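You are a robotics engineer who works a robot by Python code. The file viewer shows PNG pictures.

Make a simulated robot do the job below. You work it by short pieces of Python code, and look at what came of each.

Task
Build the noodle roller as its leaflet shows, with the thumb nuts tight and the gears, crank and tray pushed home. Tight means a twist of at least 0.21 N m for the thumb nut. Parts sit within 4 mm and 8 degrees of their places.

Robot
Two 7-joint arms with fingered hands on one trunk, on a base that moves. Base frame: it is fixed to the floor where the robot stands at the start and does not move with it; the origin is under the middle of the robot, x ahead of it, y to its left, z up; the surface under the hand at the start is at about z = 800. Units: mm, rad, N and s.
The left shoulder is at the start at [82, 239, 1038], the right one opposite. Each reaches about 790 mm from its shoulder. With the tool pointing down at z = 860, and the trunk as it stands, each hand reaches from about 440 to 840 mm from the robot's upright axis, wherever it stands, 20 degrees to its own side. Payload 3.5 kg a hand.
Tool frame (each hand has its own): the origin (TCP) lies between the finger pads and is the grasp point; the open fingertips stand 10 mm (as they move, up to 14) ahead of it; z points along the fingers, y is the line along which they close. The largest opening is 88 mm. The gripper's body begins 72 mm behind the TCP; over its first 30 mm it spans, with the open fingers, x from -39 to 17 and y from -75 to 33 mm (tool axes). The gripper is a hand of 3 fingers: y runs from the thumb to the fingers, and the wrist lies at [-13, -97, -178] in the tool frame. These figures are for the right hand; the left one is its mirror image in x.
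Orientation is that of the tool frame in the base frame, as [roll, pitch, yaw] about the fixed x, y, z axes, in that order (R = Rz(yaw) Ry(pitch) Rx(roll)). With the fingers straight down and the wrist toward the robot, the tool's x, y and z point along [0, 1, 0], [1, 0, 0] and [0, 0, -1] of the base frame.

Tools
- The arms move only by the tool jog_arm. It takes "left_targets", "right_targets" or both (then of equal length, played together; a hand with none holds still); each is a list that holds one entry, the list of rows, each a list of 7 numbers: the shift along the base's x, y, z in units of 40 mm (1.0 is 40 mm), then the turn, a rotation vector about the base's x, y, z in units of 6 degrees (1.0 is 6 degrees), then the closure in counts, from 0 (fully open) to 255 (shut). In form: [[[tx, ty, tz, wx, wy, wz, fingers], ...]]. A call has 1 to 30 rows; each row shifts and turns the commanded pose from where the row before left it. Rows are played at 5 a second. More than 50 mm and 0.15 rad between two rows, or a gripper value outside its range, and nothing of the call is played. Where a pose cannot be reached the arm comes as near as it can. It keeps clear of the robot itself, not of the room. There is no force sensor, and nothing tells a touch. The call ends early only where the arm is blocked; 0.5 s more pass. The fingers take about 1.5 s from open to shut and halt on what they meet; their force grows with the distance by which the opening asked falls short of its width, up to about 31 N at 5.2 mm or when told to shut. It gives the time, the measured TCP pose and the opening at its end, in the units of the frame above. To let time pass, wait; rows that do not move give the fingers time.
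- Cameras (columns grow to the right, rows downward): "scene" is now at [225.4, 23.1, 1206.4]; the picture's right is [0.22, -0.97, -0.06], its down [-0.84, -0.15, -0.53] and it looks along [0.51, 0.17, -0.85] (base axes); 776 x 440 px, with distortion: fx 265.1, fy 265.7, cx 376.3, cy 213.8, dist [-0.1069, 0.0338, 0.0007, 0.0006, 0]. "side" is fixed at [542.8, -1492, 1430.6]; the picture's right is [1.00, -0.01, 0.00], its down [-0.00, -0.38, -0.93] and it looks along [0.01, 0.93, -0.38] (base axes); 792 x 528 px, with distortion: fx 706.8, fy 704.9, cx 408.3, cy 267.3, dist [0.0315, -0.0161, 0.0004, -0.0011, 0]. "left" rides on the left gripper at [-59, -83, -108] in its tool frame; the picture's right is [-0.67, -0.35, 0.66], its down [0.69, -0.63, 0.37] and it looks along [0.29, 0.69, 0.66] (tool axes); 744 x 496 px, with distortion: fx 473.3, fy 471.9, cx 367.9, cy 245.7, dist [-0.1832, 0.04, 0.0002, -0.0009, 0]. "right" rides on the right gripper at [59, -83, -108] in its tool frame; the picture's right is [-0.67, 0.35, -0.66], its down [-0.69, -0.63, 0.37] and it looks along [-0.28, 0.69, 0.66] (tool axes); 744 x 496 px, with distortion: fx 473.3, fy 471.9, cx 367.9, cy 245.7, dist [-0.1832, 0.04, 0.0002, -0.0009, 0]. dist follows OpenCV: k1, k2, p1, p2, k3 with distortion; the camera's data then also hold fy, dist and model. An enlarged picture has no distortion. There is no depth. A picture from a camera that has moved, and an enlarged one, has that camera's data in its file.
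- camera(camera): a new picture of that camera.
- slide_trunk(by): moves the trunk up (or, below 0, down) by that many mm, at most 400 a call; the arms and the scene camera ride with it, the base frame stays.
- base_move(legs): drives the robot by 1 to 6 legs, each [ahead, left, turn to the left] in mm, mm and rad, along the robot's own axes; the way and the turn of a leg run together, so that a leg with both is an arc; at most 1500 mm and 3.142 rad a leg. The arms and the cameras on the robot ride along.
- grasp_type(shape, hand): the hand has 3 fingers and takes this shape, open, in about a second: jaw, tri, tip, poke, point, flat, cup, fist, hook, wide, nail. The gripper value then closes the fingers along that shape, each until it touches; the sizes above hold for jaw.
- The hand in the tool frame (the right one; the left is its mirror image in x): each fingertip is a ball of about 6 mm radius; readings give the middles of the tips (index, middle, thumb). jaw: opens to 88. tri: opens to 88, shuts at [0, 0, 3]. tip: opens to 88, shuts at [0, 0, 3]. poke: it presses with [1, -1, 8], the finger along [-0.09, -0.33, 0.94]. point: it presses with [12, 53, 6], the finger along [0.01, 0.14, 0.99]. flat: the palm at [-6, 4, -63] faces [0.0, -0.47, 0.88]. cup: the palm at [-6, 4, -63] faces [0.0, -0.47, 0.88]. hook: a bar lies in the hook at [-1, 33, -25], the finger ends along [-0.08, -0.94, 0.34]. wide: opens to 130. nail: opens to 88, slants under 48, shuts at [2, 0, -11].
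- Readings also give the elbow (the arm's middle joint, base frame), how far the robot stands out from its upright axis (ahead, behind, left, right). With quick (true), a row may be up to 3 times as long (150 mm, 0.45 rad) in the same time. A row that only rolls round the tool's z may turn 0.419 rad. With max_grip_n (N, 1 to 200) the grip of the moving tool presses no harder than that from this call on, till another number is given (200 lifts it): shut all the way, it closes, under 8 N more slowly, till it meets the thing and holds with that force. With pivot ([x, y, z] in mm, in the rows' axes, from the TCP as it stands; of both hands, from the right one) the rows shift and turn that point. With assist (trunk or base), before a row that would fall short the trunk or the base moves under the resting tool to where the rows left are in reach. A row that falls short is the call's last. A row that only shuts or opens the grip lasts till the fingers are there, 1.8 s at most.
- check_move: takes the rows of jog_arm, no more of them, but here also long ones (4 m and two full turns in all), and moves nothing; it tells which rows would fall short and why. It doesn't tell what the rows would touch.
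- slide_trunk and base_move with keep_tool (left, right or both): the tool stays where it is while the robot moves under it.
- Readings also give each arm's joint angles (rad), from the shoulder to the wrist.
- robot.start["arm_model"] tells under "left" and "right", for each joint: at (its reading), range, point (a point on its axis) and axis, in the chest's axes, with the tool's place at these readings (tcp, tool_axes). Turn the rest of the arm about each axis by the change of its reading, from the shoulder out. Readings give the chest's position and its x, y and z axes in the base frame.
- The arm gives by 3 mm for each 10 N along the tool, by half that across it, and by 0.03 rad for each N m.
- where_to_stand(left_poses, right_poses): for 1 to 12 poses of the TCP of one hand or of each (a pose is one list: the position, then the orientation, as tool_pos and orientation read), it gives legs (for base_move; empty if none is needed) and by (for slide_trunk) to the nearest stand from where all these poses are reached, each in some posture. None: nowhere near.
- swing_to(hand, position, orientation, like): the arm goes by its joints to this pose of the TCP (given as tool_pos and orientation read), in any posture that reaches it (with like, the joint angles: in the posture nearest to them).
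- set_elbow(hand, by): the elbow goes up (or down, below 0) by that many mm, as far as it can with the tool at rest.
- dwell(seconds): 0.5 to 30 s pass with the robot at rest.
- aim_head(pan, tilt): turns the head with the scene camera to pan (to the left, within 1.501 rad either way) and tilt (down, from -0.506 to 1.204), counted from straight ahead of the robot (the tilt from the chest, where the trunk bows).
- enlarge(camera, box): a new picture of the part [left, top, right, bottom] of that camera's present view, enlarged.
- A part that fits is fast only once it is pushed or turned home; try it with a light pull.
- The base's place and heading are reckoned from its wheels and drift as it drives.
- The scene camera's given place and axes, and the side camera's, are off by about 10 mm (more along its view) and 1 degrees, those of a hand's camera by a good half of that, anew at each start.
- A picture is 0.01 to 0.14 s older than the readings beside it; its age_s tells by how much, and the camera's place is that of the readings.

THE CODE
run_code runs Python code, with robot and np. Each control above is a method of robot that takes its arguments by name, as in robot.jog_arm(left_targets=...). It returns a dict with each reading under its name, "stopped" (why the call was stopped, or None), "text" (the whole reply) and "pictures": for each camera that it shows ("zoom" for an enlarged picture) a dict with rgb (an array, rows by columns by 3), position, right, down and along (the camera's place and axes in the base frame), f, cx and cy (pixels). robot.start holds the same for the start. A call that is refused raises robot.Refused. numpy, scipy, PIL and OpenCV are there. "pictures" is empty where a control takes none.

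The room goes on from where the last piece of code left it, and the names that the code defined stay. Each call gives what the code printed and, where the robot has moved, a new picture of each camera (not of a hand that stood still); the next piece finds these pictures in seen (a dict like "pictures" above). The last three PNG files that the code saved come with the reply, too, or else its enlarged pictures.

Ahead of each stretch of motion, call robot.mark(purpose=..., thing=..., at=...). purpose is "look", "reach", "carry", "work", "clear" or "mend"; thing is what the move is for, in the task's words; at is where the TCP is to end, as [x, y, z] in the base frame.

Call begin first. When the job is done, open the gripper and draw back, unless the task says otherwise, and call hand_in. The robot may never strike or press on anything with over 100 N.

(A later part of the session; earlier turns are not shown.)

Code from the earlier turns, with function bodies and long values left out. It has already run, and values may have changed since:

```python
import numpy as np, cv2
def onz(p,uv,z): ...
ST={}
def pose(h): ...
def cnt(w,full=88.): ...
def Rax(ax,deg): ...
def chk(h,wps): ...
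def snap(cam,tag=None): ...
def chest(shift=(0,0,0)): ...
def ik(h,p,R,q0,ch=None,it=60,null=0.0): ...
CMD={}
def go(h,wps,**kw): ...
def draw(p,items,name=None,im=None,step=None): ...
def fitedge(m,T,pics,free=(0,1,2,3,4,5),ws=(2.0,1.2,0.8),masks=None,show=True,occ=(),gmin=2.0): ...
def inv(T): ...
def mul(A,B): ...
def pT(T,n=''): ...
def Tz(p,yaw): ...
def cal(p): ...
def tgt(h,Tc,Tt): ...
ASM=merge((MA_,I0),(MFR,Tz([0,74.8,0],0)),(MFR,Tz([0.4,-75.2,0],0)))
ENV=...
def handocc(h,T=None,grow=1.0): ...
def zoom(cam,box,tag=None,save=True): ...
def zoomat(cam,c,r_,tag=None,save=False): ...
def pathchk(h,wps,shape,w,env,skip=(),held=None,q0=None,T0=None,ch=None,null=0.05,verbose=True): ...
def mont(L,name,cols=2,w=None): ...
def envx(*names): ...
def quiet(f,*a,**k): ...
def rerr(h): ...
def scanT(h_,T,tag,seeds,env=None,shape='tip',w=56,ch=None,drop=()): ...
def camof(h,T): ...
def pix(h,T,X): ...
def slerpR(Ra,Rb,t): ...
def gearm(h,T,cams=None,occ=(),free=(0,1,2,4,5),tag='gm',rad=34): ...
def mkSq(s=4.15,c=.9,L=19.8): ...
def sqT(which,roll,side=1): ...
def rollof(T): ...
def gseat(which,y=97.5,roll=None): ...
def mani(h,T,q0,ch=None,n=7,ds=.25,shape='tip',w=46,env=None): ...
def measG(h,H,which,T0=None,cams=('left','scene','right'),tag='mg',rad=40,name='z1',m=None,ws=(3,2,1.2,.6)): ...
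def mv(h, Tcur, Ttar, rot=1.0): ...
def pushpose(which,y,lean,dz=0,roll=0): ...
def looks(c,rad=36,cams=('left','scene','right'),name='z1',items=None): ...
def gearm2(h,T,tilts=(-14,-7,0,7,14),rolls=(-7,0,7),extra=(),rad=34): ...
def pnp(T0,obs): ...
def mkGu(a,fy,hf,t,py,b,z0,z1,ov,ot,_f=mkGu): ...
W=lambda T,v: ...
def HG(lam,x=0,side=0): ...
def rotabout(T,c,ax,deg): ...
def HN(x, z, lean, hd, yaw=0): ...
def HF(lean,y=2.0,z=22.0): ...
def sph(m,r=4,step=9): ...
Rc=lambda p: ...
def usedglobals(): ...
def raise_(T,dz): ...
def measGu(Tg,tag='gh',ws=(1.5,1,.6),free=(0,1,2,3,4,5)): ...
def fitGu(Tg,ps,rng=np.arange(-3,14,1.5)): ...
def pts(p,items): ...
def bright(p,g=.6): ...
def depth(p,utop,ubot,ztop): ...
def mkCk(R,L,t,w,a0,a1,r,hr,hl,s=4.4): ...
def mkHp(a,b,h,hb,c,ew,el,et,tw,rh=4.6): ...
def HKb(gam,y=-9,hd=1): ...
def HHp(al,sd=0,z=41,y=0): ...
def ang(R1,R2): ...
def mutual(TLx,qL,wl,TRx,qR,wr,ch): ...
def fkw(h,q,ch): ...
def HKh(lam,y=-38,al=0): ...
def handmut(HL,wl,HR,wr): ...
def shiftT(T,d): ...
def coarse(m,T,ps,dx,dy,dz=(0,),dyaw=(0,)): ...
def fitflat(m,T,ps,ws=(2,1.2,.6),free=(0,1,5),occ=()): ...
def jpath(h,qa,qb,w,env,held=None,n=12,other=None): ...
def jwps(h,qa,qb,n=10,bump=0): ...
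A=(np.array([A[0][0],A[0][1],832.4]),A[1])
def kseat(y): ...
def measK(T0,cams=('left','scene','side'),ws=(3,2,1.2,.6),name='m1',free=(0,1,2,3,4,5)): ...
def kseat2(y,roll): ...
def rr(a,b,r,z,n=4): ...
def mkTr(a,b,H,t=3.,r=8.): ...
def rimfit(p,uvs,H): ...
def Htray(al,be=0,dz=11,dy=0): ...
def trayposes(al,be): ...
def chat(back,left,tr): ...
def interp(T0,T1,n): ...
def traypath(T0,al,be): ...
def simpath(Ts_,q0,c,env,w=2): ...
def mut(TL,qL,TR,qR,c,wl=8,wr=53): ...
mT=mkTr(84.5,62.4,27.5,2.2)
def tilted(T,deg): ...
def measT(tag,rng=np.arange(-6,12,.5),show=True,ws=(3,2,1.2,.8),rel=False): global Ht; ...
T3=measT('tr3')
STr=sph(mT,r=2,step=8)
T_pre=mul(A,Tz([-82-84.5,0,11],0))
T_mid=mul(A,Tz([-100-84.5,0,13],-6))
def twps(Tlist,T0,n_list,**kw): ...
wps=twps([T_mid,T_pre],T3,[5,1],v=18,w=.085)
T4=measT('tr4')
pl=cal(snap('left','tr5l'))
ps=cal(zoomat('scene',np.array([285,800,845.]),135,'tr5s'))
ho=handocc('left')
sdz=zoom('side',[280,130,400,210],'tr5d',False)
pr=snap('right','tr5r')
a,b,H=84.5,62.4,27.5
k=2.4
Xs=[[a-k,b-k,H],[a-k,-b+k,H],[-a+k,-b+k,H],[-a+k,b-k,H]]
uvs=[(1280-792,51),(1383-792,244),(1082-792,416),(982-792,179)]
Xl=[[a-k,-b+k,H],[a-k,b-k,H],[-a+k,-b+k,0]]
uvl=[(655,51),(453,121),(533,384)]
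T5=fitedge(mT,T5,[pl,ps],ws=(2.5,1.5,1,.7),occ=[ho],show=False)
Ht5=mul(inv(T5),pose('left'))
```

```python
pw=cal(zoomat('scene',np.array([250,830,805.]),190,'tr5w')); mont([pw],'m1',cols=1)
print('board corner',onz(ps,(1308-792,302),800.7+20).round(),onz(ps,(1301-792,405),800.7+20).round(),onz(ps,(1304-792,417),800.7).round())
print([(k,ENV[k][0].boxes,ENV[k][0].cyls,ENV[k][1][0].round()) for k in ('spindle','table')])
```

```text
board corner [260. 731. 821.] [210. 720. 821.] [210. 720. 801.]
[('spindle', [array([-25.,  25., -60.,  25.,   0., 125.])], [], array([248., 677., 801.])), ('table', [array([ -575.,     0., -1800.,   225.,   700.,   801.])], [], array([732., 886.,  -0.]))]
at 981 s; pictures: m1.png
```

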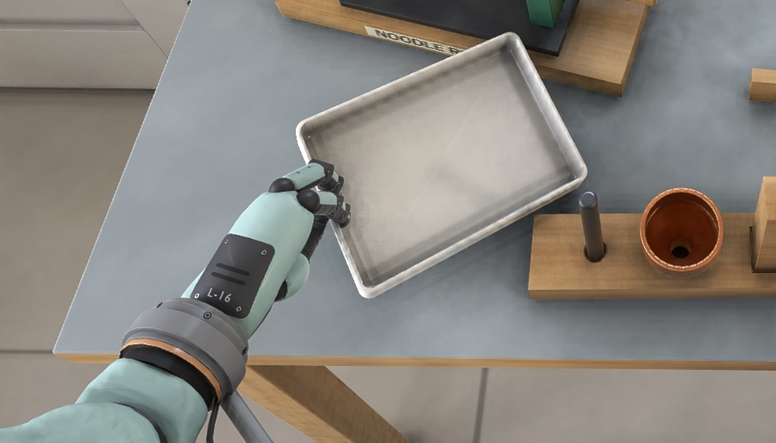

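```python
print(onz(pw,(400,358),800.7).round(),onz(pw,(60,353),800.7).round())
T5c=(T5[0]-[0,0,2.],T5[1])
Tb=Tz([265,829,800.7],-45.8); cs=np.array([[a-k,b-k,0],[a-k,-b+k,0],[-a+k,-b+k,0],[-a+k,b-k,0]])
wps=[]
for s,u in [(.45,.12),(.8,.4),(1,.7),(1,.92),(1,1)]:
    R=slerpR(T5c[1],Tb[1],u); p=T5c[0]+(Tb[0]-T5c[0])*s; p[2]=800.9-(cs@R.T)[:,2].min(); Tc=tgt('left',T5c,(p,R)); wps.append(dict(p=Tc[0],R=Tc[1],v=8,w=.05)); print(W(mul(inv(A),(p,R)),cs[0]).round(1))
Hc=mul(inv(CMD['left']),T5c)
pathchk('left',wps,'jaw',2,envx('tray'),held=(STr,Hc)); print(quiet(chk,'left',wps)['text'][:200])
```

```text
[156. 795. 801.] [ 116. 1020.  801.]
[-98.3 -45.3  -4.1]
[-105.1  -36.4  -12.7]
[-108.9  -31.   -22. ]
[-108.8  -30.6  -29. ]
[-108.8  -30.4  -31.5]
  wp 0 [216. 866. 854.] (42.2, 'table', 'ttip') (-0.2, 'table', 'part') m 0.54 e 0 [ 0.16  1.11 -1.28  1.97  1.74  1.   -1.27] [ -92. 1066. 1137.]
  wp 1 [210. 876. 844.] (32.0, 'table', 'ttip') (-0.4, 'table', 'part') m 0.59 e 0 [ 0.16  1.13 -1.29  1.93  1.69  0.94 -1.09] [ -94. 1069. 1142.]
  wp 2 [206. 883. 833.] (20.8, 'table', 'ttip') (-0.6, 'table', 'part') m 0.65 e 0 [ 0.16  1.14 -1.29  1.87  1.65  0.89 -0.9 ] [ -94. 1070. 1143.]
  wp 3 [207. 884. 824.] (12.5, 'table', 'ttip') (-0.8, 'table', 'part') m 0.69 e 0 [ 0.17  1.13 -1.3   1.82  1.62  0.85 -0.77] [ -91. 1068. 1141.]
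  wp 4 [207. 884. 821.] (9.4, 'table', 'ttip') (-0.8, 'table', 'part') m 0.71 e 0 [ 0.17  1.12 -1.3   1.81  1.6   0.83 -0.73] [ -91. 1068. 1140.]
every row is in reach
left fingertips at the last pose, as now bent (base frame): [[205.0, 880.0, 821.0], [216.0, 892.0, 820.0], [206.0, 894.0, 818.0]]
at 981 s; pictures: scene, side
```

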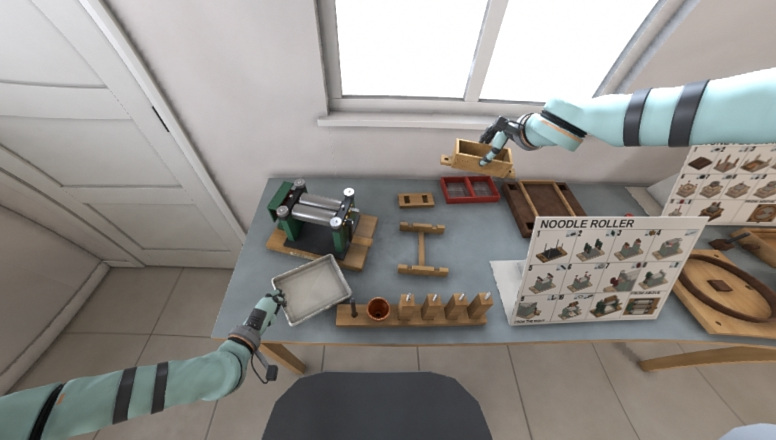

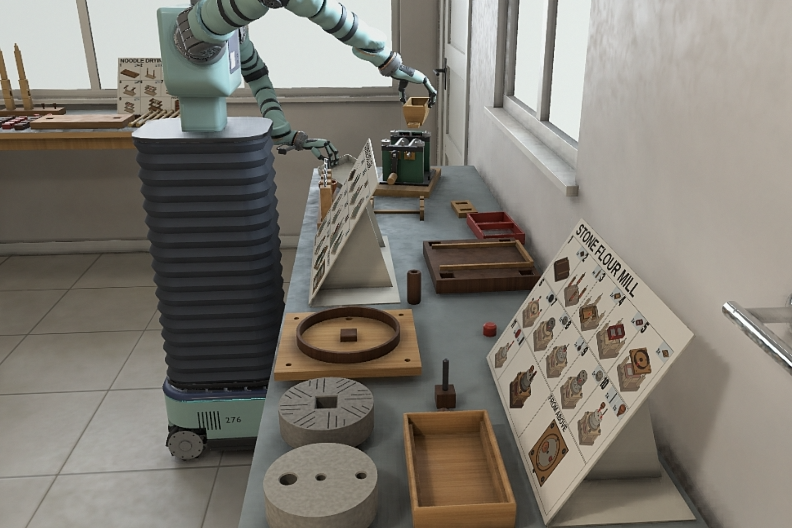

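```python
robot.mark(purpose='mend',thing='tray',at=[float(x) for x in wps[-1]['p']])
Ht=mul(inv(pose('left')),T5c)
wps[-1].update(v=3); r=go('left',wps)
T6=measT('tr6',rng=np.arange(-3,3.1,.5),ws=(5,3,2,1.2,.8)); pT(mul(inv(A),T6))
```

```text
left p [205.7 883.2 821.6] y [0.877 0.119 0.465] z [ 0.479 -0.267 -0.836] w 0.0 q [ 0.17  1.13 -1.31  1.82  1.6   0.85 -0.74] elb [ -94. 1070. 1144.]
t 983.3 base [-56.7, 569.7, 0.188] chest [-77.6, 564.7, 1291.7]
   left meas-cmd [-1.  -1.3  0.6] [ 0.05 -0.21 -0.34]
droop change -0.5
 [267.5 831.  801.5] rpy deg [  0.3   0.2 -43.6]
[[-3.3, -0.1, 2.6], [9.8, 8.6, 4.4], [8.2, -1.8, 0.3]]
 [-207.6  -17.2  -30.9] rpy deg [  0.3   0.2 -40.2]
at 983 s; pictures: scene, left, side, m1.png
```

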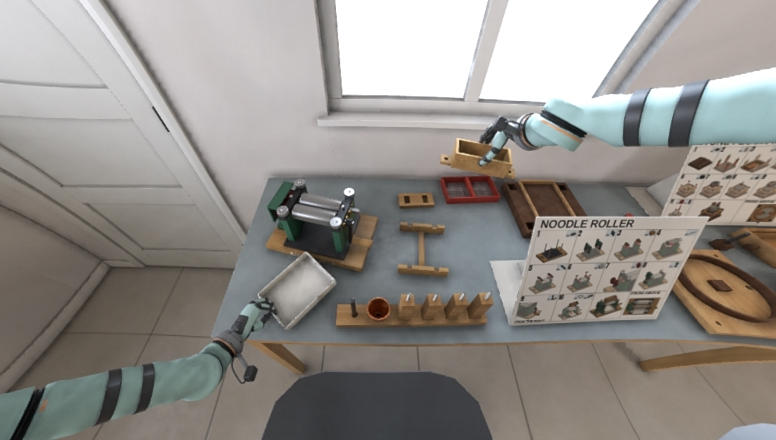

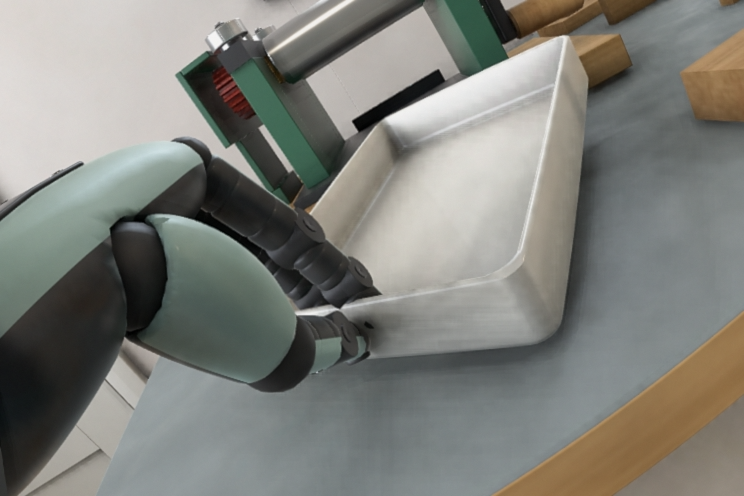

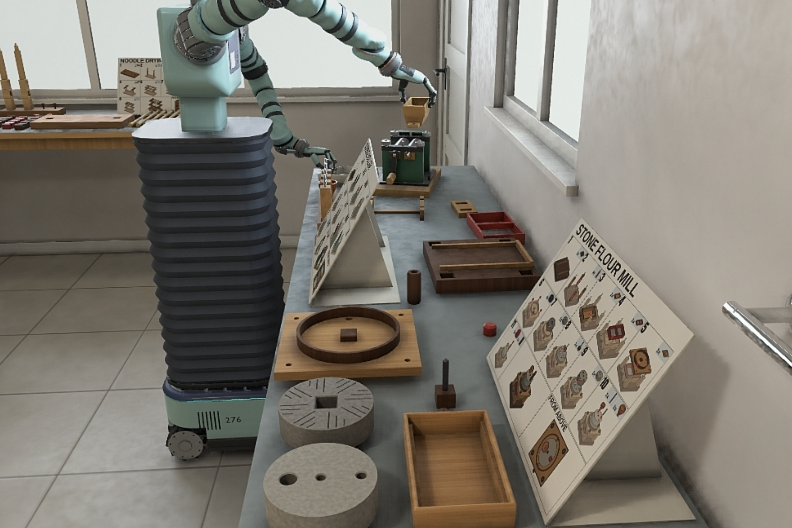

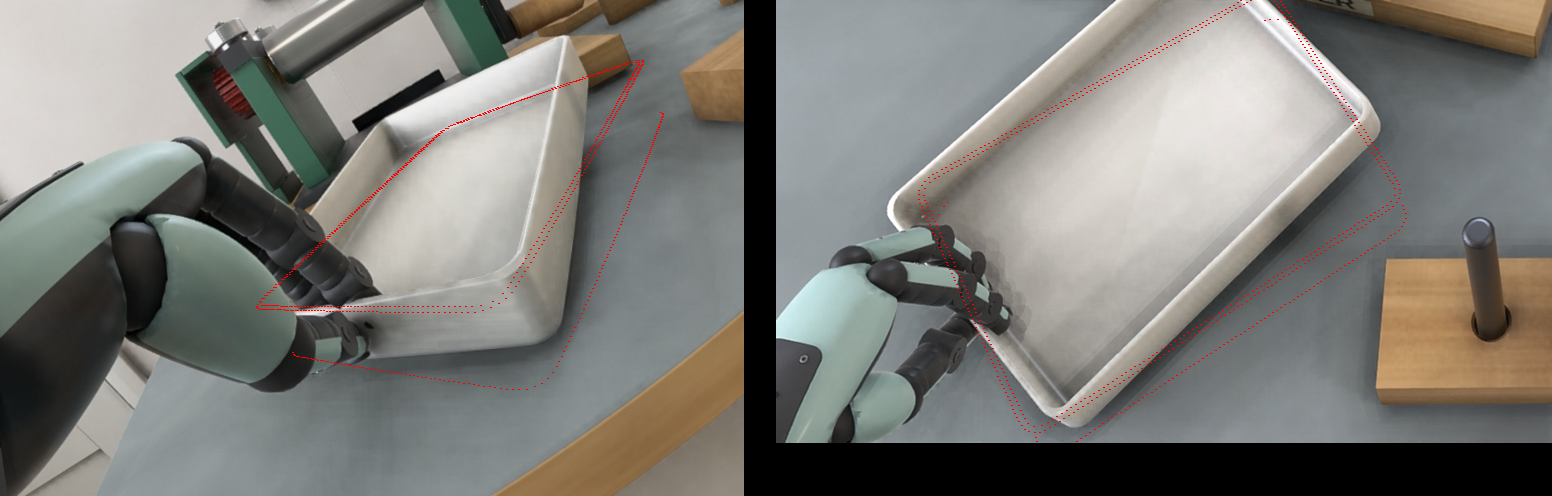

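```python
pl=cal(snap('left','tr7l')); ps=cal(zoomat('scene',np.array([275,845,815.]),140,'tr7s')); ho=handocc('left')
sdz=zoom('side',[280,130,400,210],'tr7d',False)
mont([pl,ps,sdz],'m1')
```

```text
at 983 s; pictures: m1.png
```

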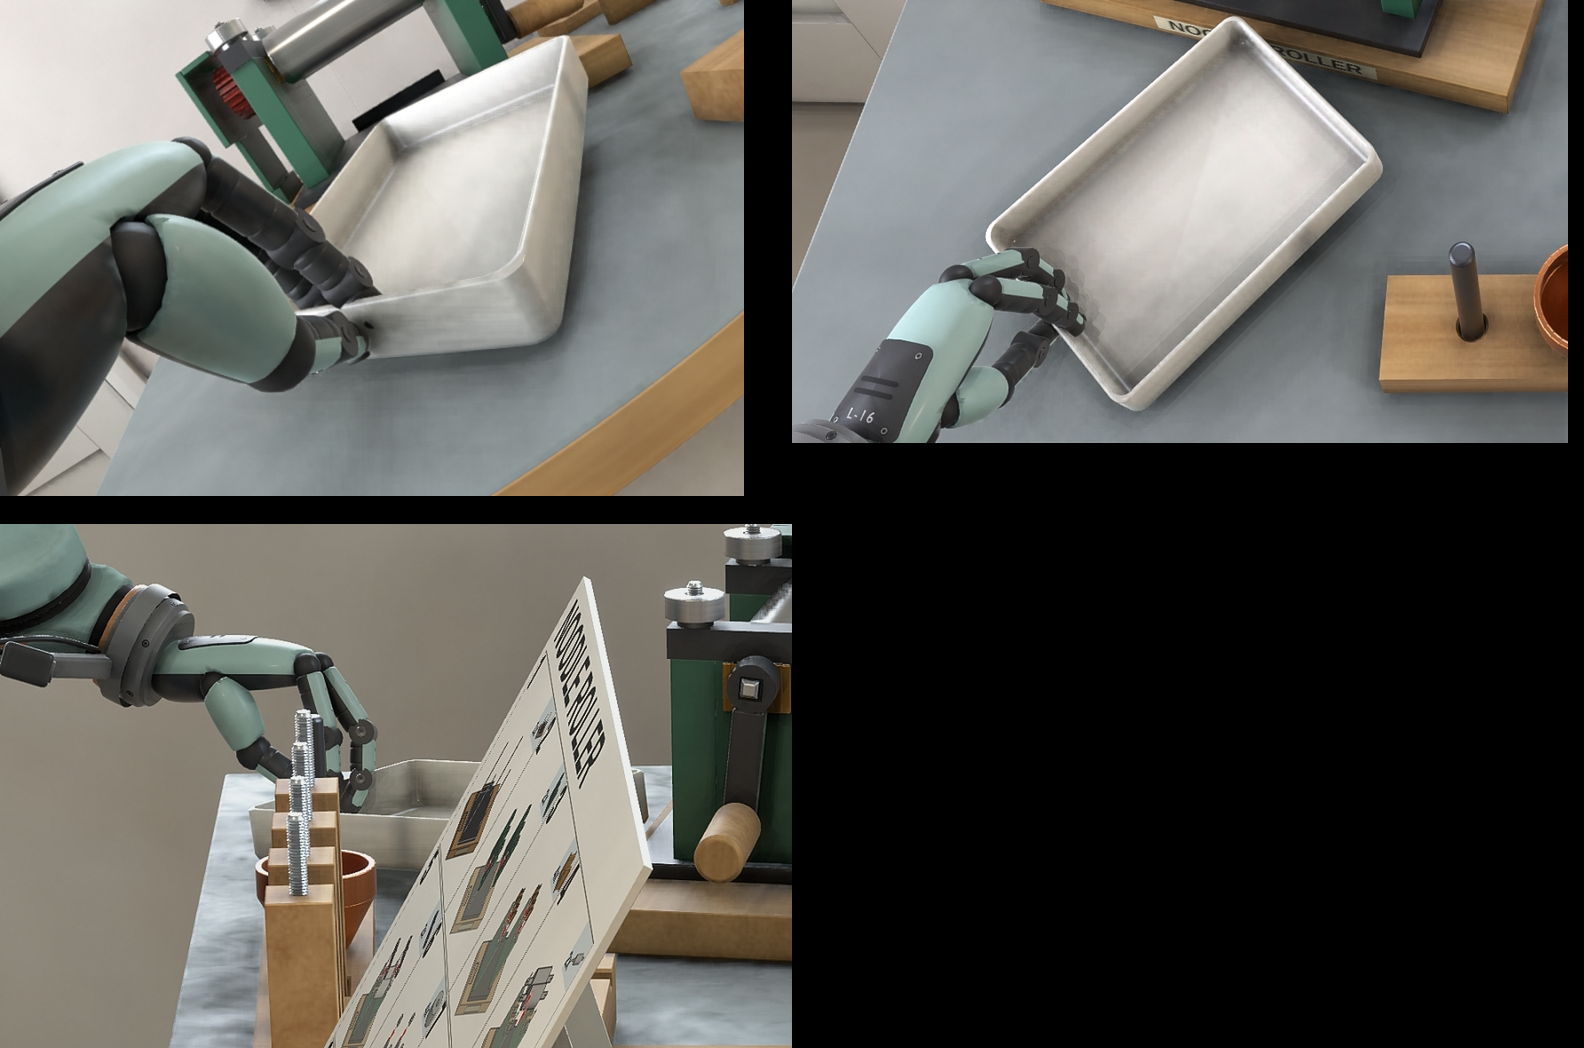

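```python
uvs=[(1234-792,16),(1374-792,152),(1118-792,402),(986-792,235)]
uvl=[(567,36),(384,121),(556,337)]
T7=pnp(Tz([275,845,803],-30),[(ps,Xs,uvs,1),(pl,Xl,uvl,1)]); 
T7=fitedge(mT,T7,[pl,ps],ws=(2.5,1.5,1,.7),occ=[ho],show=False); pT(T7); pT(mul(inv(A),T7))
for X in cs: print(X,W(T7,X).round(1),W(mul(inv(A),T7),X).round(1))
Ht7=mul(inv(T7),pose('left')); pT(Ht7); print([W(Ht7,t).round(1) for t in ST['left_fingertips']])
mont([draw(pl,[(mT,T7)]),draw(ps,[(mT,T7),(ASM,A)])],'m1')
```

```text
res 3.1
 [278.4 842.8 815.1] rpy deg [  1.2  -7.2 -32.4]
 [-197.3   -4.8  -17.3] rpy deg [  1.2  -7.2 -29. ]
[82.1 60.   0. ] [379.2 849.9 826.6] [-97.1   8.3  -5.8]
[ 82.1 -60.    0. ] [315.2 748.4 824.1] [-155.1  -96.8   -8.3]
[-82.1 -60.    0. ] [177.6 835.8 803.6] [-297.5  -17.8  -28.8]
[-82.1  60.    0. ] [241.7 937.2 806.1] [-239.6   87.3  -26.3]
 [-81.6  -4.6  16.9] rpy deg [157.9  14.1 122.7]
[array([-78.8,  -7.3,  15.3]), array([-78.5,   8.4,  13.7]), array([-87.1,   1.1,  14. ])]
at 983 s; pictures: m1.png
```

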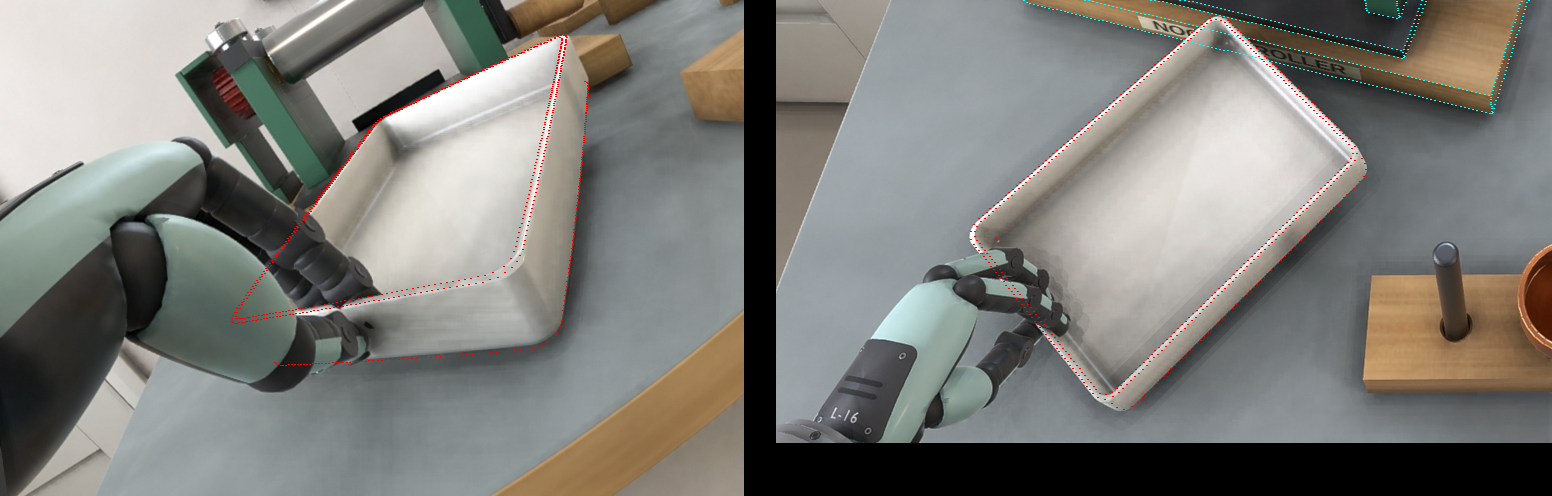

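```python
u=-T7[1][:,0].copy(); u[2]=0; u/=np.linalg.norm(u)
R1=Rax(T7[1][:,1],5)@CMD['left'][1]
r=go('left',[dict(d=u*8+[0,0,-.5],v=3),dict(d=u*8+[0,0,-1.],R=R1,v=3,w=.03),dict(g=cnt(16),gnow=True,n=2)])
pl=cal(snap('left','tr8l')); ps=cal(zoomat('scene',np.array([268,850,815.]),140,'tr8s')); ho=handocc('left')
T8=coarse(mT,Tz([265,851,800.7],-32.4),[pl,ps],range(-10,11,2),range(-14,15,2),dyaw=np.arange(-8,8.1,2))
T8=fitedge(mT,T8,[pl,ps],ws=(3,2,1.2,.7),occ=[ho],show=False); pT(T8); print(ST['left_fingertips']); pT(mul(inv(T8),pose('left')))
mont([draw(pl,[(mT,T8)]),draw(ps,[(mT,T8),(ASM,A)])],'m1')
```

```text
left p [192.5 892.  821.7] y [0.908 0.101 0.405] z [ 0.418 -0.225 -0.88 ] w 15.6 q [ 0.17  1.18 -1.32  1.88  1.73  0.83 -0.86] elb [ -92. 1078. 1156.]
t 985.8 base [-56.7, 569.7, 0.188] chest [-77.7, 564.7, 1291.7]
   left meas-cmd [-0.7 -1.1  2.2] [ 0.06 -0.27 -0.25]
coarse [77.6  6.  12.   0.   8. ]
 [270.5 865.4 800.7] rpy deg [ -0.1   0.3 -21.5]
[[-5.0, 13.2, 3.3], [8.6, 14.3, 4.6], [1.4, -14.7, 2.2]]
 [-82.5  -3.9  20.5] rpy deg [154.9  14.3 111.3]
at 986 s; pictures: scene, left, side, m1.png
```

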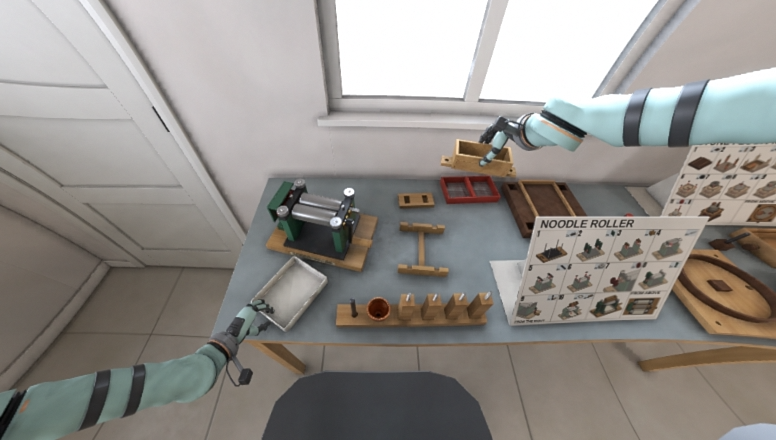

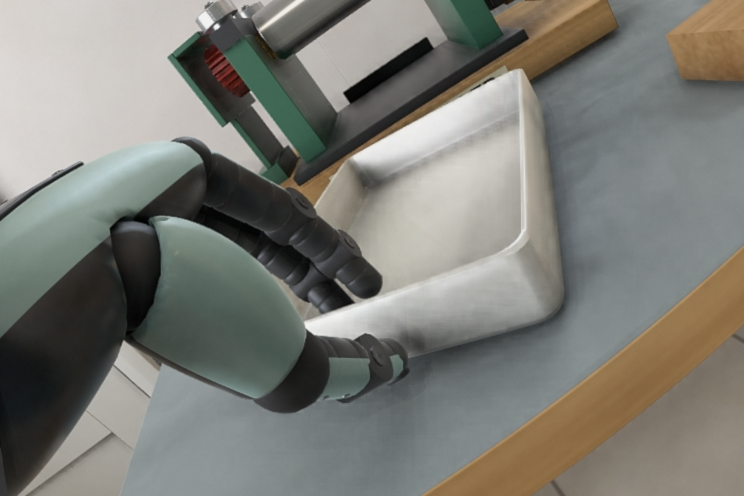

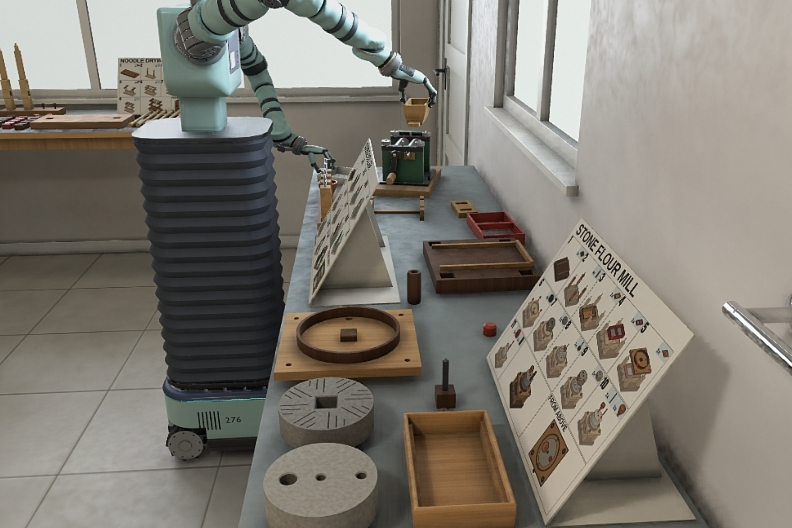

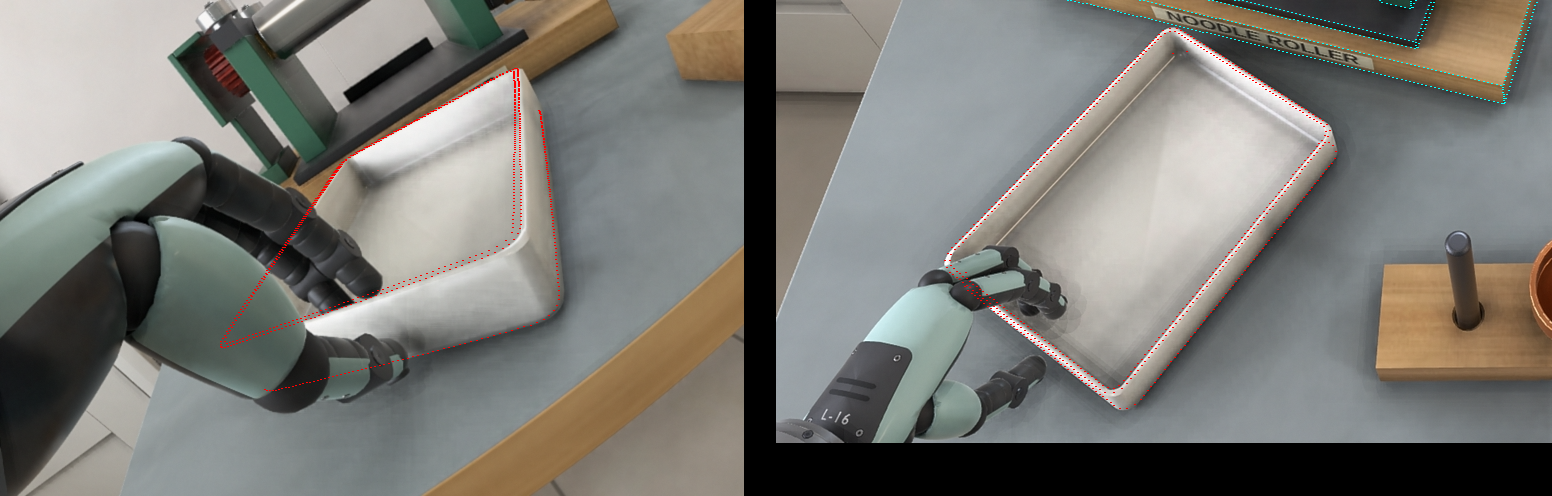

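```python
T8=Tz([270.5,865.4,800.7],-21.5); ENV['tray']=(mT,T8)
Hg=Htray(20,0,dz=17.,dy=0.); Hg=(Hg[0]+[-.6,0,0],Hg[1]); Tg=mul(T8,Hg)
Tc=tgt('left',pose('left'),Tg)
def hang(Tf,s,al_):
    # tray with slope s (far end down) whose far bottom edge middle is at Tf; returns tray pose and hand pose
    Ttray=mul(mul(Tf,(np.zeros(3),Rax([0,1,0],s))),Tz([-84.5,0,0],0)); Hh=Htray(al_+s,0,dz=17.+(al_+s-20)*.05); Hh=(Hh[0]+[-.6,0,0],Hh[1]); return Ttray,mul(Ttray,Hh)
off=mul(Tc,inv(Tg)); Tfar=mul(T8,Tz([84.5,0,0],0))
wps=[dict(p=Tc[0],R=Tc[1])]
for s in (6,14,22,30): 
    Tt,Th=hang(mul(Tfar,Tz([-s/3,0,0],0)),s,20-17*s/30); Th=mul(off,Th); wps.append(dict(p=Th[0],R=Th[1]))
for Tf,s,al_ in [(mul(A,Tz([-108,0,12],-4)),30,3),(mul(A,Tz([-88,0,10],0)),30,3),(mul(A,Tz([-58,0,0],0)),30,3),(mul(A,Tz([-50,0,0],0)),5,24),(mul(A,Tz([76,0,0],0)),0,24)]:
    Tt,Th=hang(Tf,s,al_); Th=mul(off,Th); wps.append(dict(p=Th[0],R=Th[1]))
pathchk('left',wps,'jaw',2,envx('tray')); print(quiet(chk,'left',wps)['text'][:300])
```

```text
wp 0 [193. 897. 816.] (4.8, 'table', 'ttip')  m 0.66 e 0 [ 0.3   1.24 -1.39  1.84  1.71  0.52 -0.96] [ -71. 1086. 1177.]
  wp 1 [194. 897. 833.] (22.8, 'table', 'ttip')  m 0.58 e 0 [ 0.37  1.3  -1.42  1.94  1.97  0.49 -1.15] [ -64. 1093. 1196.]
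  wp 2 [198. 896. 856.] (46.1, 'table', 'ttip')  m 0.47 e 0 [ 0.53  1.36 -1.54  2.04  2.29  0.5  -1.38] [ -45. 1100. 1225.]
  wp 3 [204. 893. 878.] (68.4, 'table', 'ttip')  m 0.29 e 0 [ 0.74  1.4  -1.69  2.12  2.57  0.53 -1.56] [ -22. 1102. 1253.]
  wp 4 [214. 890. 898.] (88.4, 'table', 'mtip')  m 0.04 e 0 [ 0.98  1.4  -1.86  2.17  2.83  0.56 -1.69] [   5. 1099. 1280.]
  wp 5 [234. 861. 942.] (99.3, 'table', 'mtip')  m 0.02 e 5 [ 1.29  1.3  -2.07  2.33  2.84  0.97 -1.57] [  55. 1082. 1311.]
  wp 6 [253. 851. 940.] (124.6, 'asm', 'middle')  m 0.02 e 10 [ 1.38  1.19 -2.14  2.29  2.84  1.06 -1.47] [  89. 1064. 1315.]
  wp 7 [283. 849. 930.] (97.4, 'asm', 'middle')  m 0.02 e 11 [ 1.55  1.03 -2.32  2.17  2.84  0.98 -1.24] [ 134. 1030. 1335.]
  wp 8 [261. 850. 862.] (50.9, 'table', 'ttip')  m 0.15 e 0 [ 1.01  1.   -2.13  2.01  2.09  1.39 -1.23] [  86. 1050. 1210.]
  wp 9 [385. 844. 847.] (8.2, 'asm', 'mtip')  m 0.47 e 0 [ 1.    0.84 -1.87  1.62  2.38  0.98 -1.17] [ 115. 1018. 1188.]
every row is in reach
left fingertips at the last pose, as now bent (base frame): [[398.0, 838.0, 849.0], [399.0, 852.0, 848.0], [372.0, 846.0, 838.0]]
at 986 s; pictures: scene, side
```

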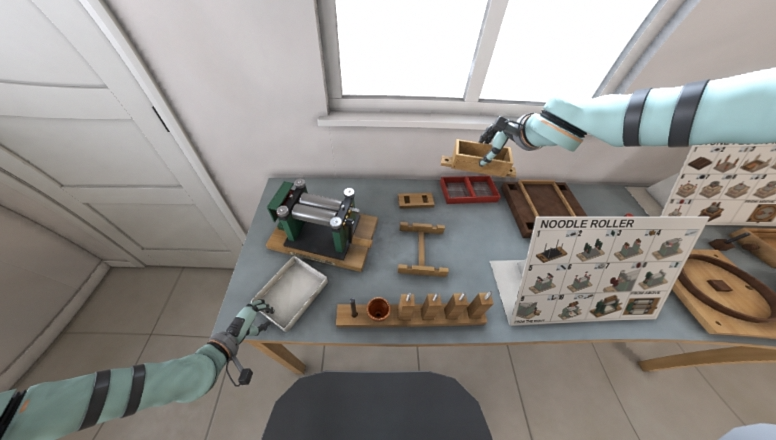

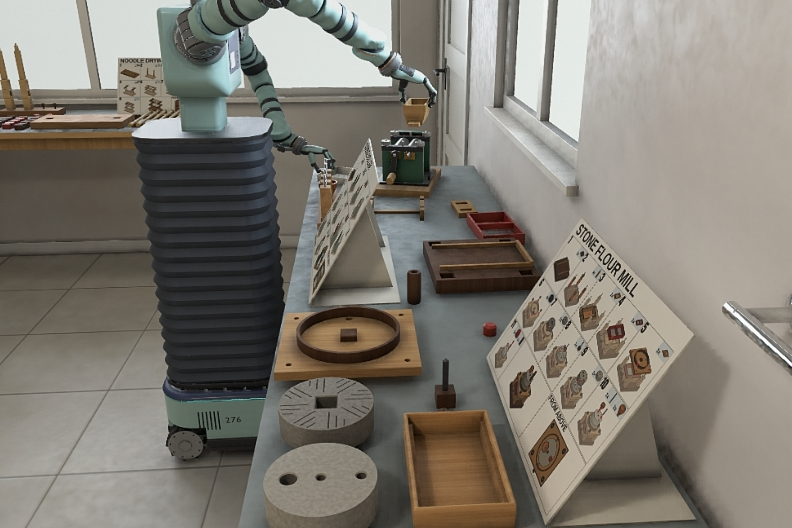

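```python
def hpath(al1):
    s1=33-al1; wps=[dict(p=Tc[0],R=Tc[1])]
    for s in (s1*.3,s1*.65,s1): 
        Tt,Th=hang(mul(Tfar,Tz([-s/3,0,0],0)),s,20-(20-al1)*s/s1); Th=mul(off,Th); wps.append(dict(p=Th[0],R=Th[1]))
    for Tf,s,al_ in [(mul(A,Tz([-108,0,12],-4)),s1,al1),(mul(A,Tz([-86,0,10],0)),s1,al1),(mul(A,Tz([-58,0,0],0)),s1,al1),(mul(A,Tz([-50,0,0],0)),5,24),(mul(A,Tz([76,0,0],0)),0,24)]:
        Tt,Th=hang(Tf,s,al_); Th=mul(off,Th); wps.append(dict(p=Th[0],R=Th[1]))
    return wps
for al1 in (8,13):
    print(al1); pathchk('left',hpath(al1),'jaw',2,envx('tray'))
print('other branch'); 
for q0 in ([0.3,1.2,-1.3,1.84,-1.,-.5,2.0],[0.,.9,-.8,1.84,0,-.5,1.]):
    q,e,m,el=ik('left',Tc[0],Tc[1],np.array(q0),chest(),it=80,null=.02); print(q.round(2),e,el)
    pathchk('left',hpath(5),'jaw',2,envx('tray'),q0=q,T0=Tc)
```

```text
8
  wp 0 [193. 897. 816.] (4.8, 'table', 'ttip')  m 0.66 e 0 [ 0.3   1.24 -1.39  1.84  1.71  0.52 -0.96] [ -71. 1086. 1177.]
  wp 1 [195. 897. 838.] (27.2, 'table', 'ttip')  m 0.56 e 0 [ 0.38  1.31 -1.42  1.95  2.    0.49 -1.17] [ -64. 1095. 1200.]
  wp 2 [199. 895. 863.] (39.8, 'table', 'ttip')  m 0.45 e 0 [ 0.55  1.37 -1.56  2.06  2.3   0.51 -1.38] [ -44. 1101. 1230.]
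  wp 3 [208. 892. 886.] (64.3, 'table', 'ttip')  m 0.30 e 0 [ 0.78  1.41 -1.72  2.14  2.57  0.54 -1.54] [ -19. 1102. 1259.]
  wp 4 [226. 862. 930.] (87.1, 'table', 'ttip')  m 0.15 e 0 [ 0.95  1.35 -1.79  2.33  2.71  1.   -1.66] [  13. 1096. 1268.]
  wp 5 [247. 851. 927.] (117.7, 'table', 'ttip')  m 0.11 e 0 [ 0.98  1.26 -1.77  2.29  2.75  1.11 -1.67] [  37. 1086. 1257.]
  wp 6 [275. 850. 917.] (106.4, 'asm', 'middle')  m 0.05 e 0 [ 1.02  1.2  -1.77  2.19  2.81  1.06 -1.66] [  56. 1077. 1251.]
  wp 7 [261. 850. 862.] (50.9, 'table', 'ttip')  m 0.23 e 0 [ 0.67  1.1  -1.7   2.02  2.14  1.16 -1.42] [  16. 1070. 1176.]
  wp 8 [385. 844. 847.] (8.2, 'asm', 'mtip')  m 0.46 e 0 [ 0.83  0.87 -1.62  1.62  2.4   0.89 -1.35] [  83. 1027. 1160.]
13
  wp 0 [193. 897. 816.] (4.8, 'table', 'ttip')  m 0.66 e 0 [ 0.3   1.24 -1.39  1.84  1.71  0.52 -0.96] [ -71. 1086. 1177.]
  wp 1 [194. 897. 834.] (22.7, 'table', 'ttip')  m 0.59 e 0 [ 0.35  1.29 -1.41  1.93  1.9   0.5  -1.1 ] [ -68. 1093. 1194.]
  wp 2 [197. 896. 854.] (43.1, 'table', 'ttip')  m 0.50 e 0 [ 0.44  1.35 -1.46  2.01  2.11  0.5  -1.25] [ -58. 1099. 1215.]
  wp 3 [203. 894. 873.] (62.7, 'table', 'ttip')  m 0.43 e 0 [ 0.56  1.39 -1.55  2.09  2.3   0.51 -1.38] [ -45. 1102. 1236.]
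  wp 4 [219. 863. 917.] (73.6, 'table', 'ttip')  m 0.21 e 0 [ 0.72  1.35 -1.63  2.31  2.51  1.   -1.64] [ -16. 1099. 1240.]
  wp 5 [240. 851. 914.] (104.2, 'table', 'ttip')  m 0.22 e 0 [ 0.76  1.26 -1.63  2.28  2.56  1.13 -1.68] [   8. 1090. 1225.]
  wp 6 [267. 850. 904.] (94.1, 'table', 'ttip')  m 0.24 e 0 [ 0.81  1.19 -1.63  2.18  2.62  1.08 -1.67] [  27. 1082. 1218.]
  wp 7 [261. 850. 862.] (50.9, 'table', 'ttip')  m 0.38 e 0 [ 0.58  1.1  -1.58  2.02  2.16  1.1  -1.47] [  -1. 1071. 1166.]
  wp 8 [385. 844. 847.] (8.2, 'asm', 'mtip')  m 0.44 e 0 [ 0.77  0.87 -1.54  1.62  2.42  0.86 -1.4 ] [  73. 1028. 1151.]
other branch
[ 0.09  1.19 -1.1   1.84 -1.21 -0.34  2.29] 1.2710574864626038e-13 [-107.159 1076.701 1157.5  ]
  wp 0 [193. 897. 816.] (4.8, 'table', 'ttip')  m 0.68 e 0 [ 0.08  1.19 -1.09  1.84 -1.21 -0.34  2.28] [-109. 1076. 1157.]
  wp 1 [195. 897. 840.] (17.4, 'table', 'ttip')  m 0.55 e 0 [ 0.23  1.29 -1.22  1.97 -0.75 -0.39  1.96] [ -86. 1091. 1189.]
  wp 2 [201. 895. 868.] (43.9, 'table', 'ttip')  m 0.43 e 0 [ 0.47  1.38 -1.42  2.08 -0.36 -0.47  1.76] [ -55. 1101. 1226.]
  wp 3 [211. 891. 893.] (71.0, 'table', 'ttip')  m 0.35 e 0 [ 0.73  1.42 -1.59  2.16  0.   -0.53  1.58] [ -25. 1103. 1257.]
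  wp 4 [230. 862. 937.] (94.7, 'table', 'mtip')  m 0.18 e 0 [ 0.77  1.37 -1.5   2.33  0.33 -0.98  1.75] [  -7. 1099. 1253.]
  wp 5 [251. 851. 935.] (125.3, 'table', 'mtip')  m 0.22 e 0 [ 0.79  1.27 -1.47  2.29  0.42 -1.1   1.81] [  13. 1091. 1236.]
  wp 6 [279. 849. 925.] (101.0, 'asm', 'middle')  m 0.27 e 0 [ 0.82  1.21 -1.46  2.19  0.45 -1.06  1.76] [  30. 1082. 1225.]
  wp 7 [261. 850. 862.] (50.9, 'table', 'ttip')  m 0.34 e 0 [ 0.38  1.08 -1.33  2.02 -0.41 -0.98  2.07] [ -38. 1067. 1144.]
  wp 8 [385. 844. 847.] (8.2, 'asm', 'mtip')  m 0.53 e 0 [ 0.58  0.84 -1.26  1.62 -0.26 -0.76  1.9 ] [  37. 1025. 1118.]
[-0.19  1.01 -0.67  1.83 -0.21 -0.06  0.94] 5.684341886080802e-14 [-162.676 1042.251 1118.223]
  wp 0 [193. 897. 816.] (4.8, 'table', 'ttip')  m 0.69 e 0 [-0.19  1.01 -0.67  1.83 -0.21 -0.06  0.94] [-163. 1042. 1118.]
  wp 1 [195. 897. 840.] (17.4, 'table', 'ttip')  m 0.56 e 0 [-0.09  1.15 -0.78  1.95 -0.07 -0.23  1.03] [-140. 1068. 1151.]
  wp 2 [201. 895. 868.] (43.9, 'table', 'ttip')  m 0.44 e 0 [ 0.09  1.29 -0.93  2.07  0.14 -0.4   1.08] [-107. 1089. 1187.]
  wp 3 [211. 891. 893.] (71.0, 'table', 'ttip')  m 0.36 e 0 [ 0.31  1.36 -1.07  2.15  0.39 -0.54  1.06] [ -74. 1100. 1216.]
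  wp 4 [230. 862. 937.] (94.7, 'table', 'mtip')  m 0.19 e 0 [ 0.31  1.26 -0.94  2.32  0.52 -1.04  1.38] [ -63. 1091. 1191.]
  wp 5 [251. 851. 935.] (125.3, 'table', 'mtip')  m 0.23 e 0 [ 0.35  1.16 -0.93  2.28  0.56 -1.18  1.44] [ -45. 1080. 1167.]
  wp 6 [279. 849. 925.] (101.0, 'asm', 'middle')  m 0.28 e 0 [ 0.41  1.09 -0.95  2.18  0.59 -1.15  1.39] [ -25. 1071. 1155.]
  wp 7 [261. 850. 862.] (50.9, 'table', 'ttip')  m 0.35 e 0 [ 0.01  0.92 -0.84  2.   -0.34 -0.73  1.56] [-112. 1032. 1092.]
  wp 8 [385. 844. 847.] (8.2, 'asm', 'mtip')  m 0.54 e 0 [ 0.35  0.73 -0.91  1.61 -0.17 -0.64  1.45] [  -5. 1002. 1073.]
at 986 s; pictures: none, as the robot has not moved
```

```python
robot.mark(purpose='mend',thing='tray',at=[float(x) for x in Tc[0]])
HP=hpath(12)
r=go('left',[dict(p=Tc[0]+[0,0,2],R=slerpR(CMD['left'][1],Tc[1],.85),v=4,w=.1),dict(p=Tc[0],R=Tc[1],v=3,w=.05)])
r=go('left',[dict(g=255,gnow=True,n=3)],max_grip_n=25); print(ST['left_fingertips']); pT(mul(inv(T8),pose('left')))
robot.mark(purpose='carry',thing='tray',at=[float(x) for x in W(A,[-93,0,17])])
for w_ in HP[1:4]: w_.update(v=8,w=.04)
r=go('left',HP[1:4]+[dict(d=[0,0,14],v=7)])
Hh=Htray(33,0,dz=17.6); Ht=inv((Hh[0]+[-.6,0,0],Hh[1]))
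T9=measT('tr9',rng=np.arange(-8,10,.5),ws=(4,3,2,1.2,.8)); pT(mul(inv(A),T9)); print([W(mul(inv(A),T9),X).round(1) for X in cs])
```

```text
left p [192.6 897.  816.8] y [ 0.874 -0.341  0.345] z [ 0.321 -0.128 -0.938] w 15.6 q [ 0.3   1.25 -1.39  1.86  1.69  0.53 -0.96] elb [ -72. 1085. 1179.]
t 987.4 base [-56.7, 569.6, 0.188] chest [-77.5, 564.8, 1291.7]
   left meas-cmd [-0.9 -0.4  1. ] [-0.28 -0.32 -0.17]
left p [192.6 897.1 816.4] y [ 0.876 -0.34   0.341] z [ 0.316 -0.127 -0.94 ] w 0.0 q [ 0.3   1.25 -1.4   1.86  1.7   0.53 -0.96] elb [ -70. 1086. 1179.]
t 989.1 base [-56.7, 569.7, 0.188] chest [-77.5, 564.9, 1291.7]
   left meas-cmd [-0.9 -0.3  0.6] [-0.23 -0.03 -0.11]
[[-5.2, 3.8, 3.2], [7.3, 4.8, 2.8], [1.2, -5.1, 2.1]]
 [-84.1   0.9  15.7] rpy deg [160.1   0.2  90.2]
left p [202.6 893.1 890.8] y [ 0.911 -0.357  0.206] z [ 0.192 -0.075 -0.979] w 0.0 q [ 0.64  1.44 -1.61  2.16  2.38  0.54 -1.44] elb [ -41. 1107. 1253.]
t 991.8 base [-56.7, 569.7, 0.188] chest [-78.0, 564.9, 1291.7]
   left meas-cmd [-0.9 -0.5  1.2] [-0.01 -0.09 -0.23]
droop change 3.0
 [267.1 867.7 845.1] rpy deg [  2.2  24.8 -21.9]
[[-5.2, 3.8, 3.2], [4.7, 6.8, 5.2], [0.4, -4.5, 2.0]]
 [-210.2   19.4   12.7] rpy deg [  2.2  24.8 -18.5]
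[array([-119.5,   52.2,  -19.6]), array([-159.5,  -60.9,  -23.8]), array([-300.8,  -13.5,   45. ]), array([-260.8,   99.6,   49.2])]
at 992 s; pictures: scene, left, side, m1.png
```

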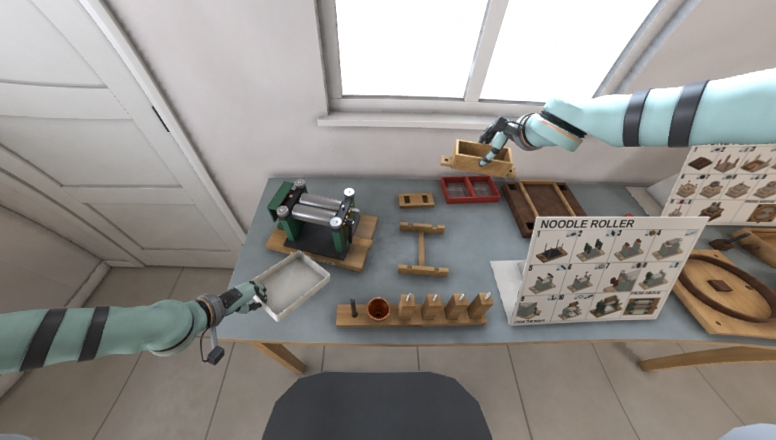

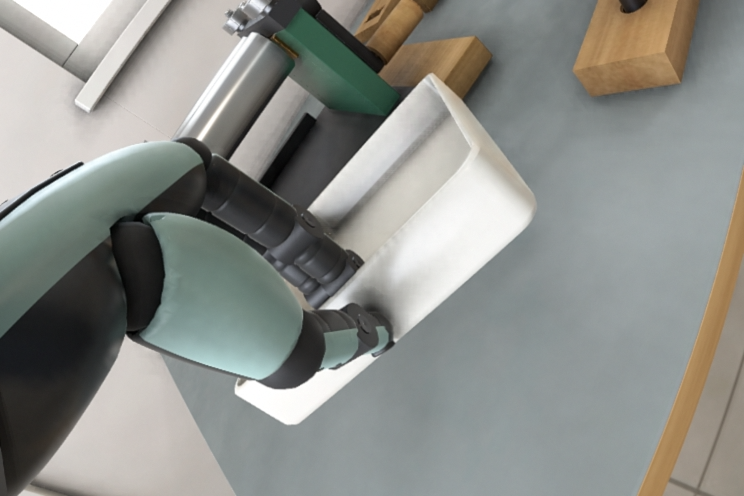

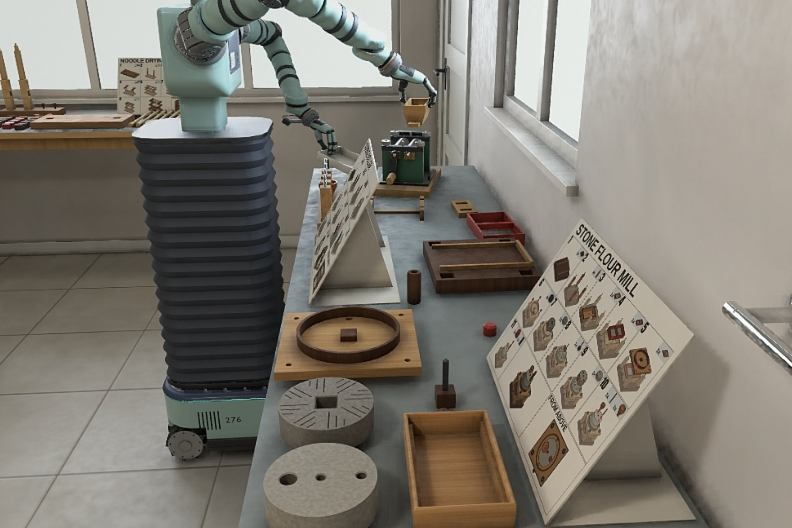

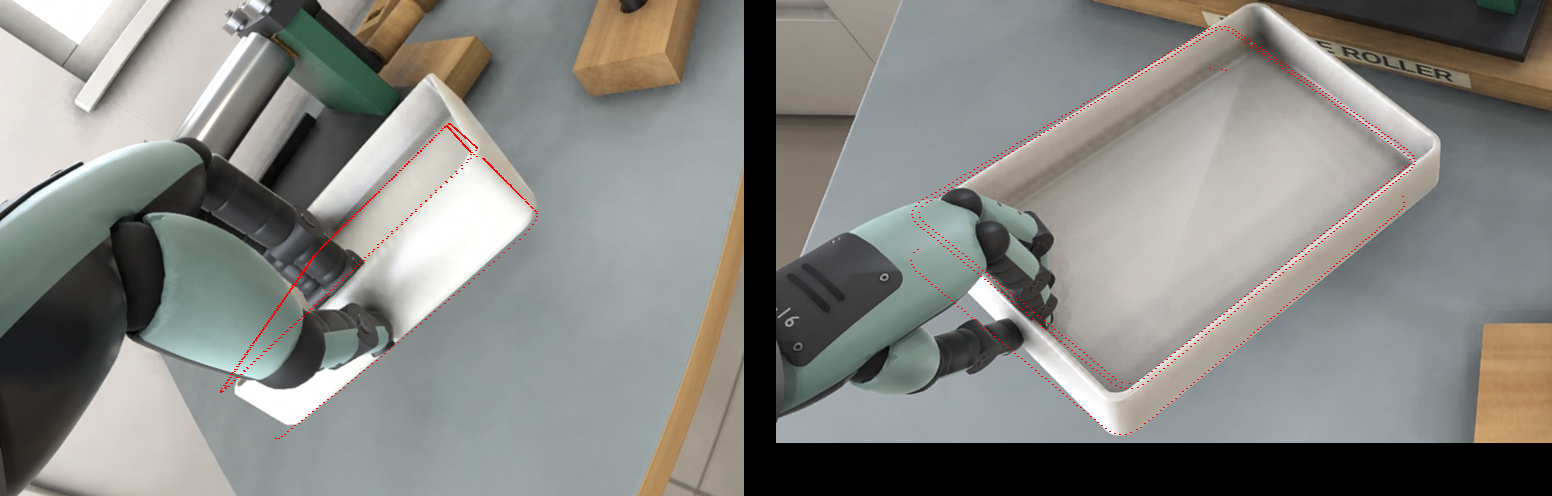

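```python
Hh=Htray(22,0,dz=16.); Ht=inv((Hh[0]+[-.6,0,0],Hh[1]))
T9=measT('tr9',rng=np.arange(-10,10,.5),ws=(5,3,2,1.2,.8)); pT(mul(inv(A),T9)); print([W(mul(inv(A),T9),X).round(1) for X in cs]); pT(inv(Ht))
```

```text
droop change 4.5
 [273.2 861.3 856. ] rpy deg [ -0.7  14.7 -22.8]
[[-5.2, 3.8, 3.2], [4.7, 6.8, 5.2], [0.4, -4.5, 2.0]]
 [-203.6   13.3   23.6] rpy deg [ -0.7  14.7 -19.4]
[array([-109. ,   43.6,    2.1]), array([-148.4,  -69.7,    3.5]), array([-298.3,  -17. ,   45.1]), array([-258.8,   96.4,   43.6])]
 [-83.7   1.8  14.1] rpy deg [153.4  -0.4  91.3]
at 992 s; pictures: m1.png
```

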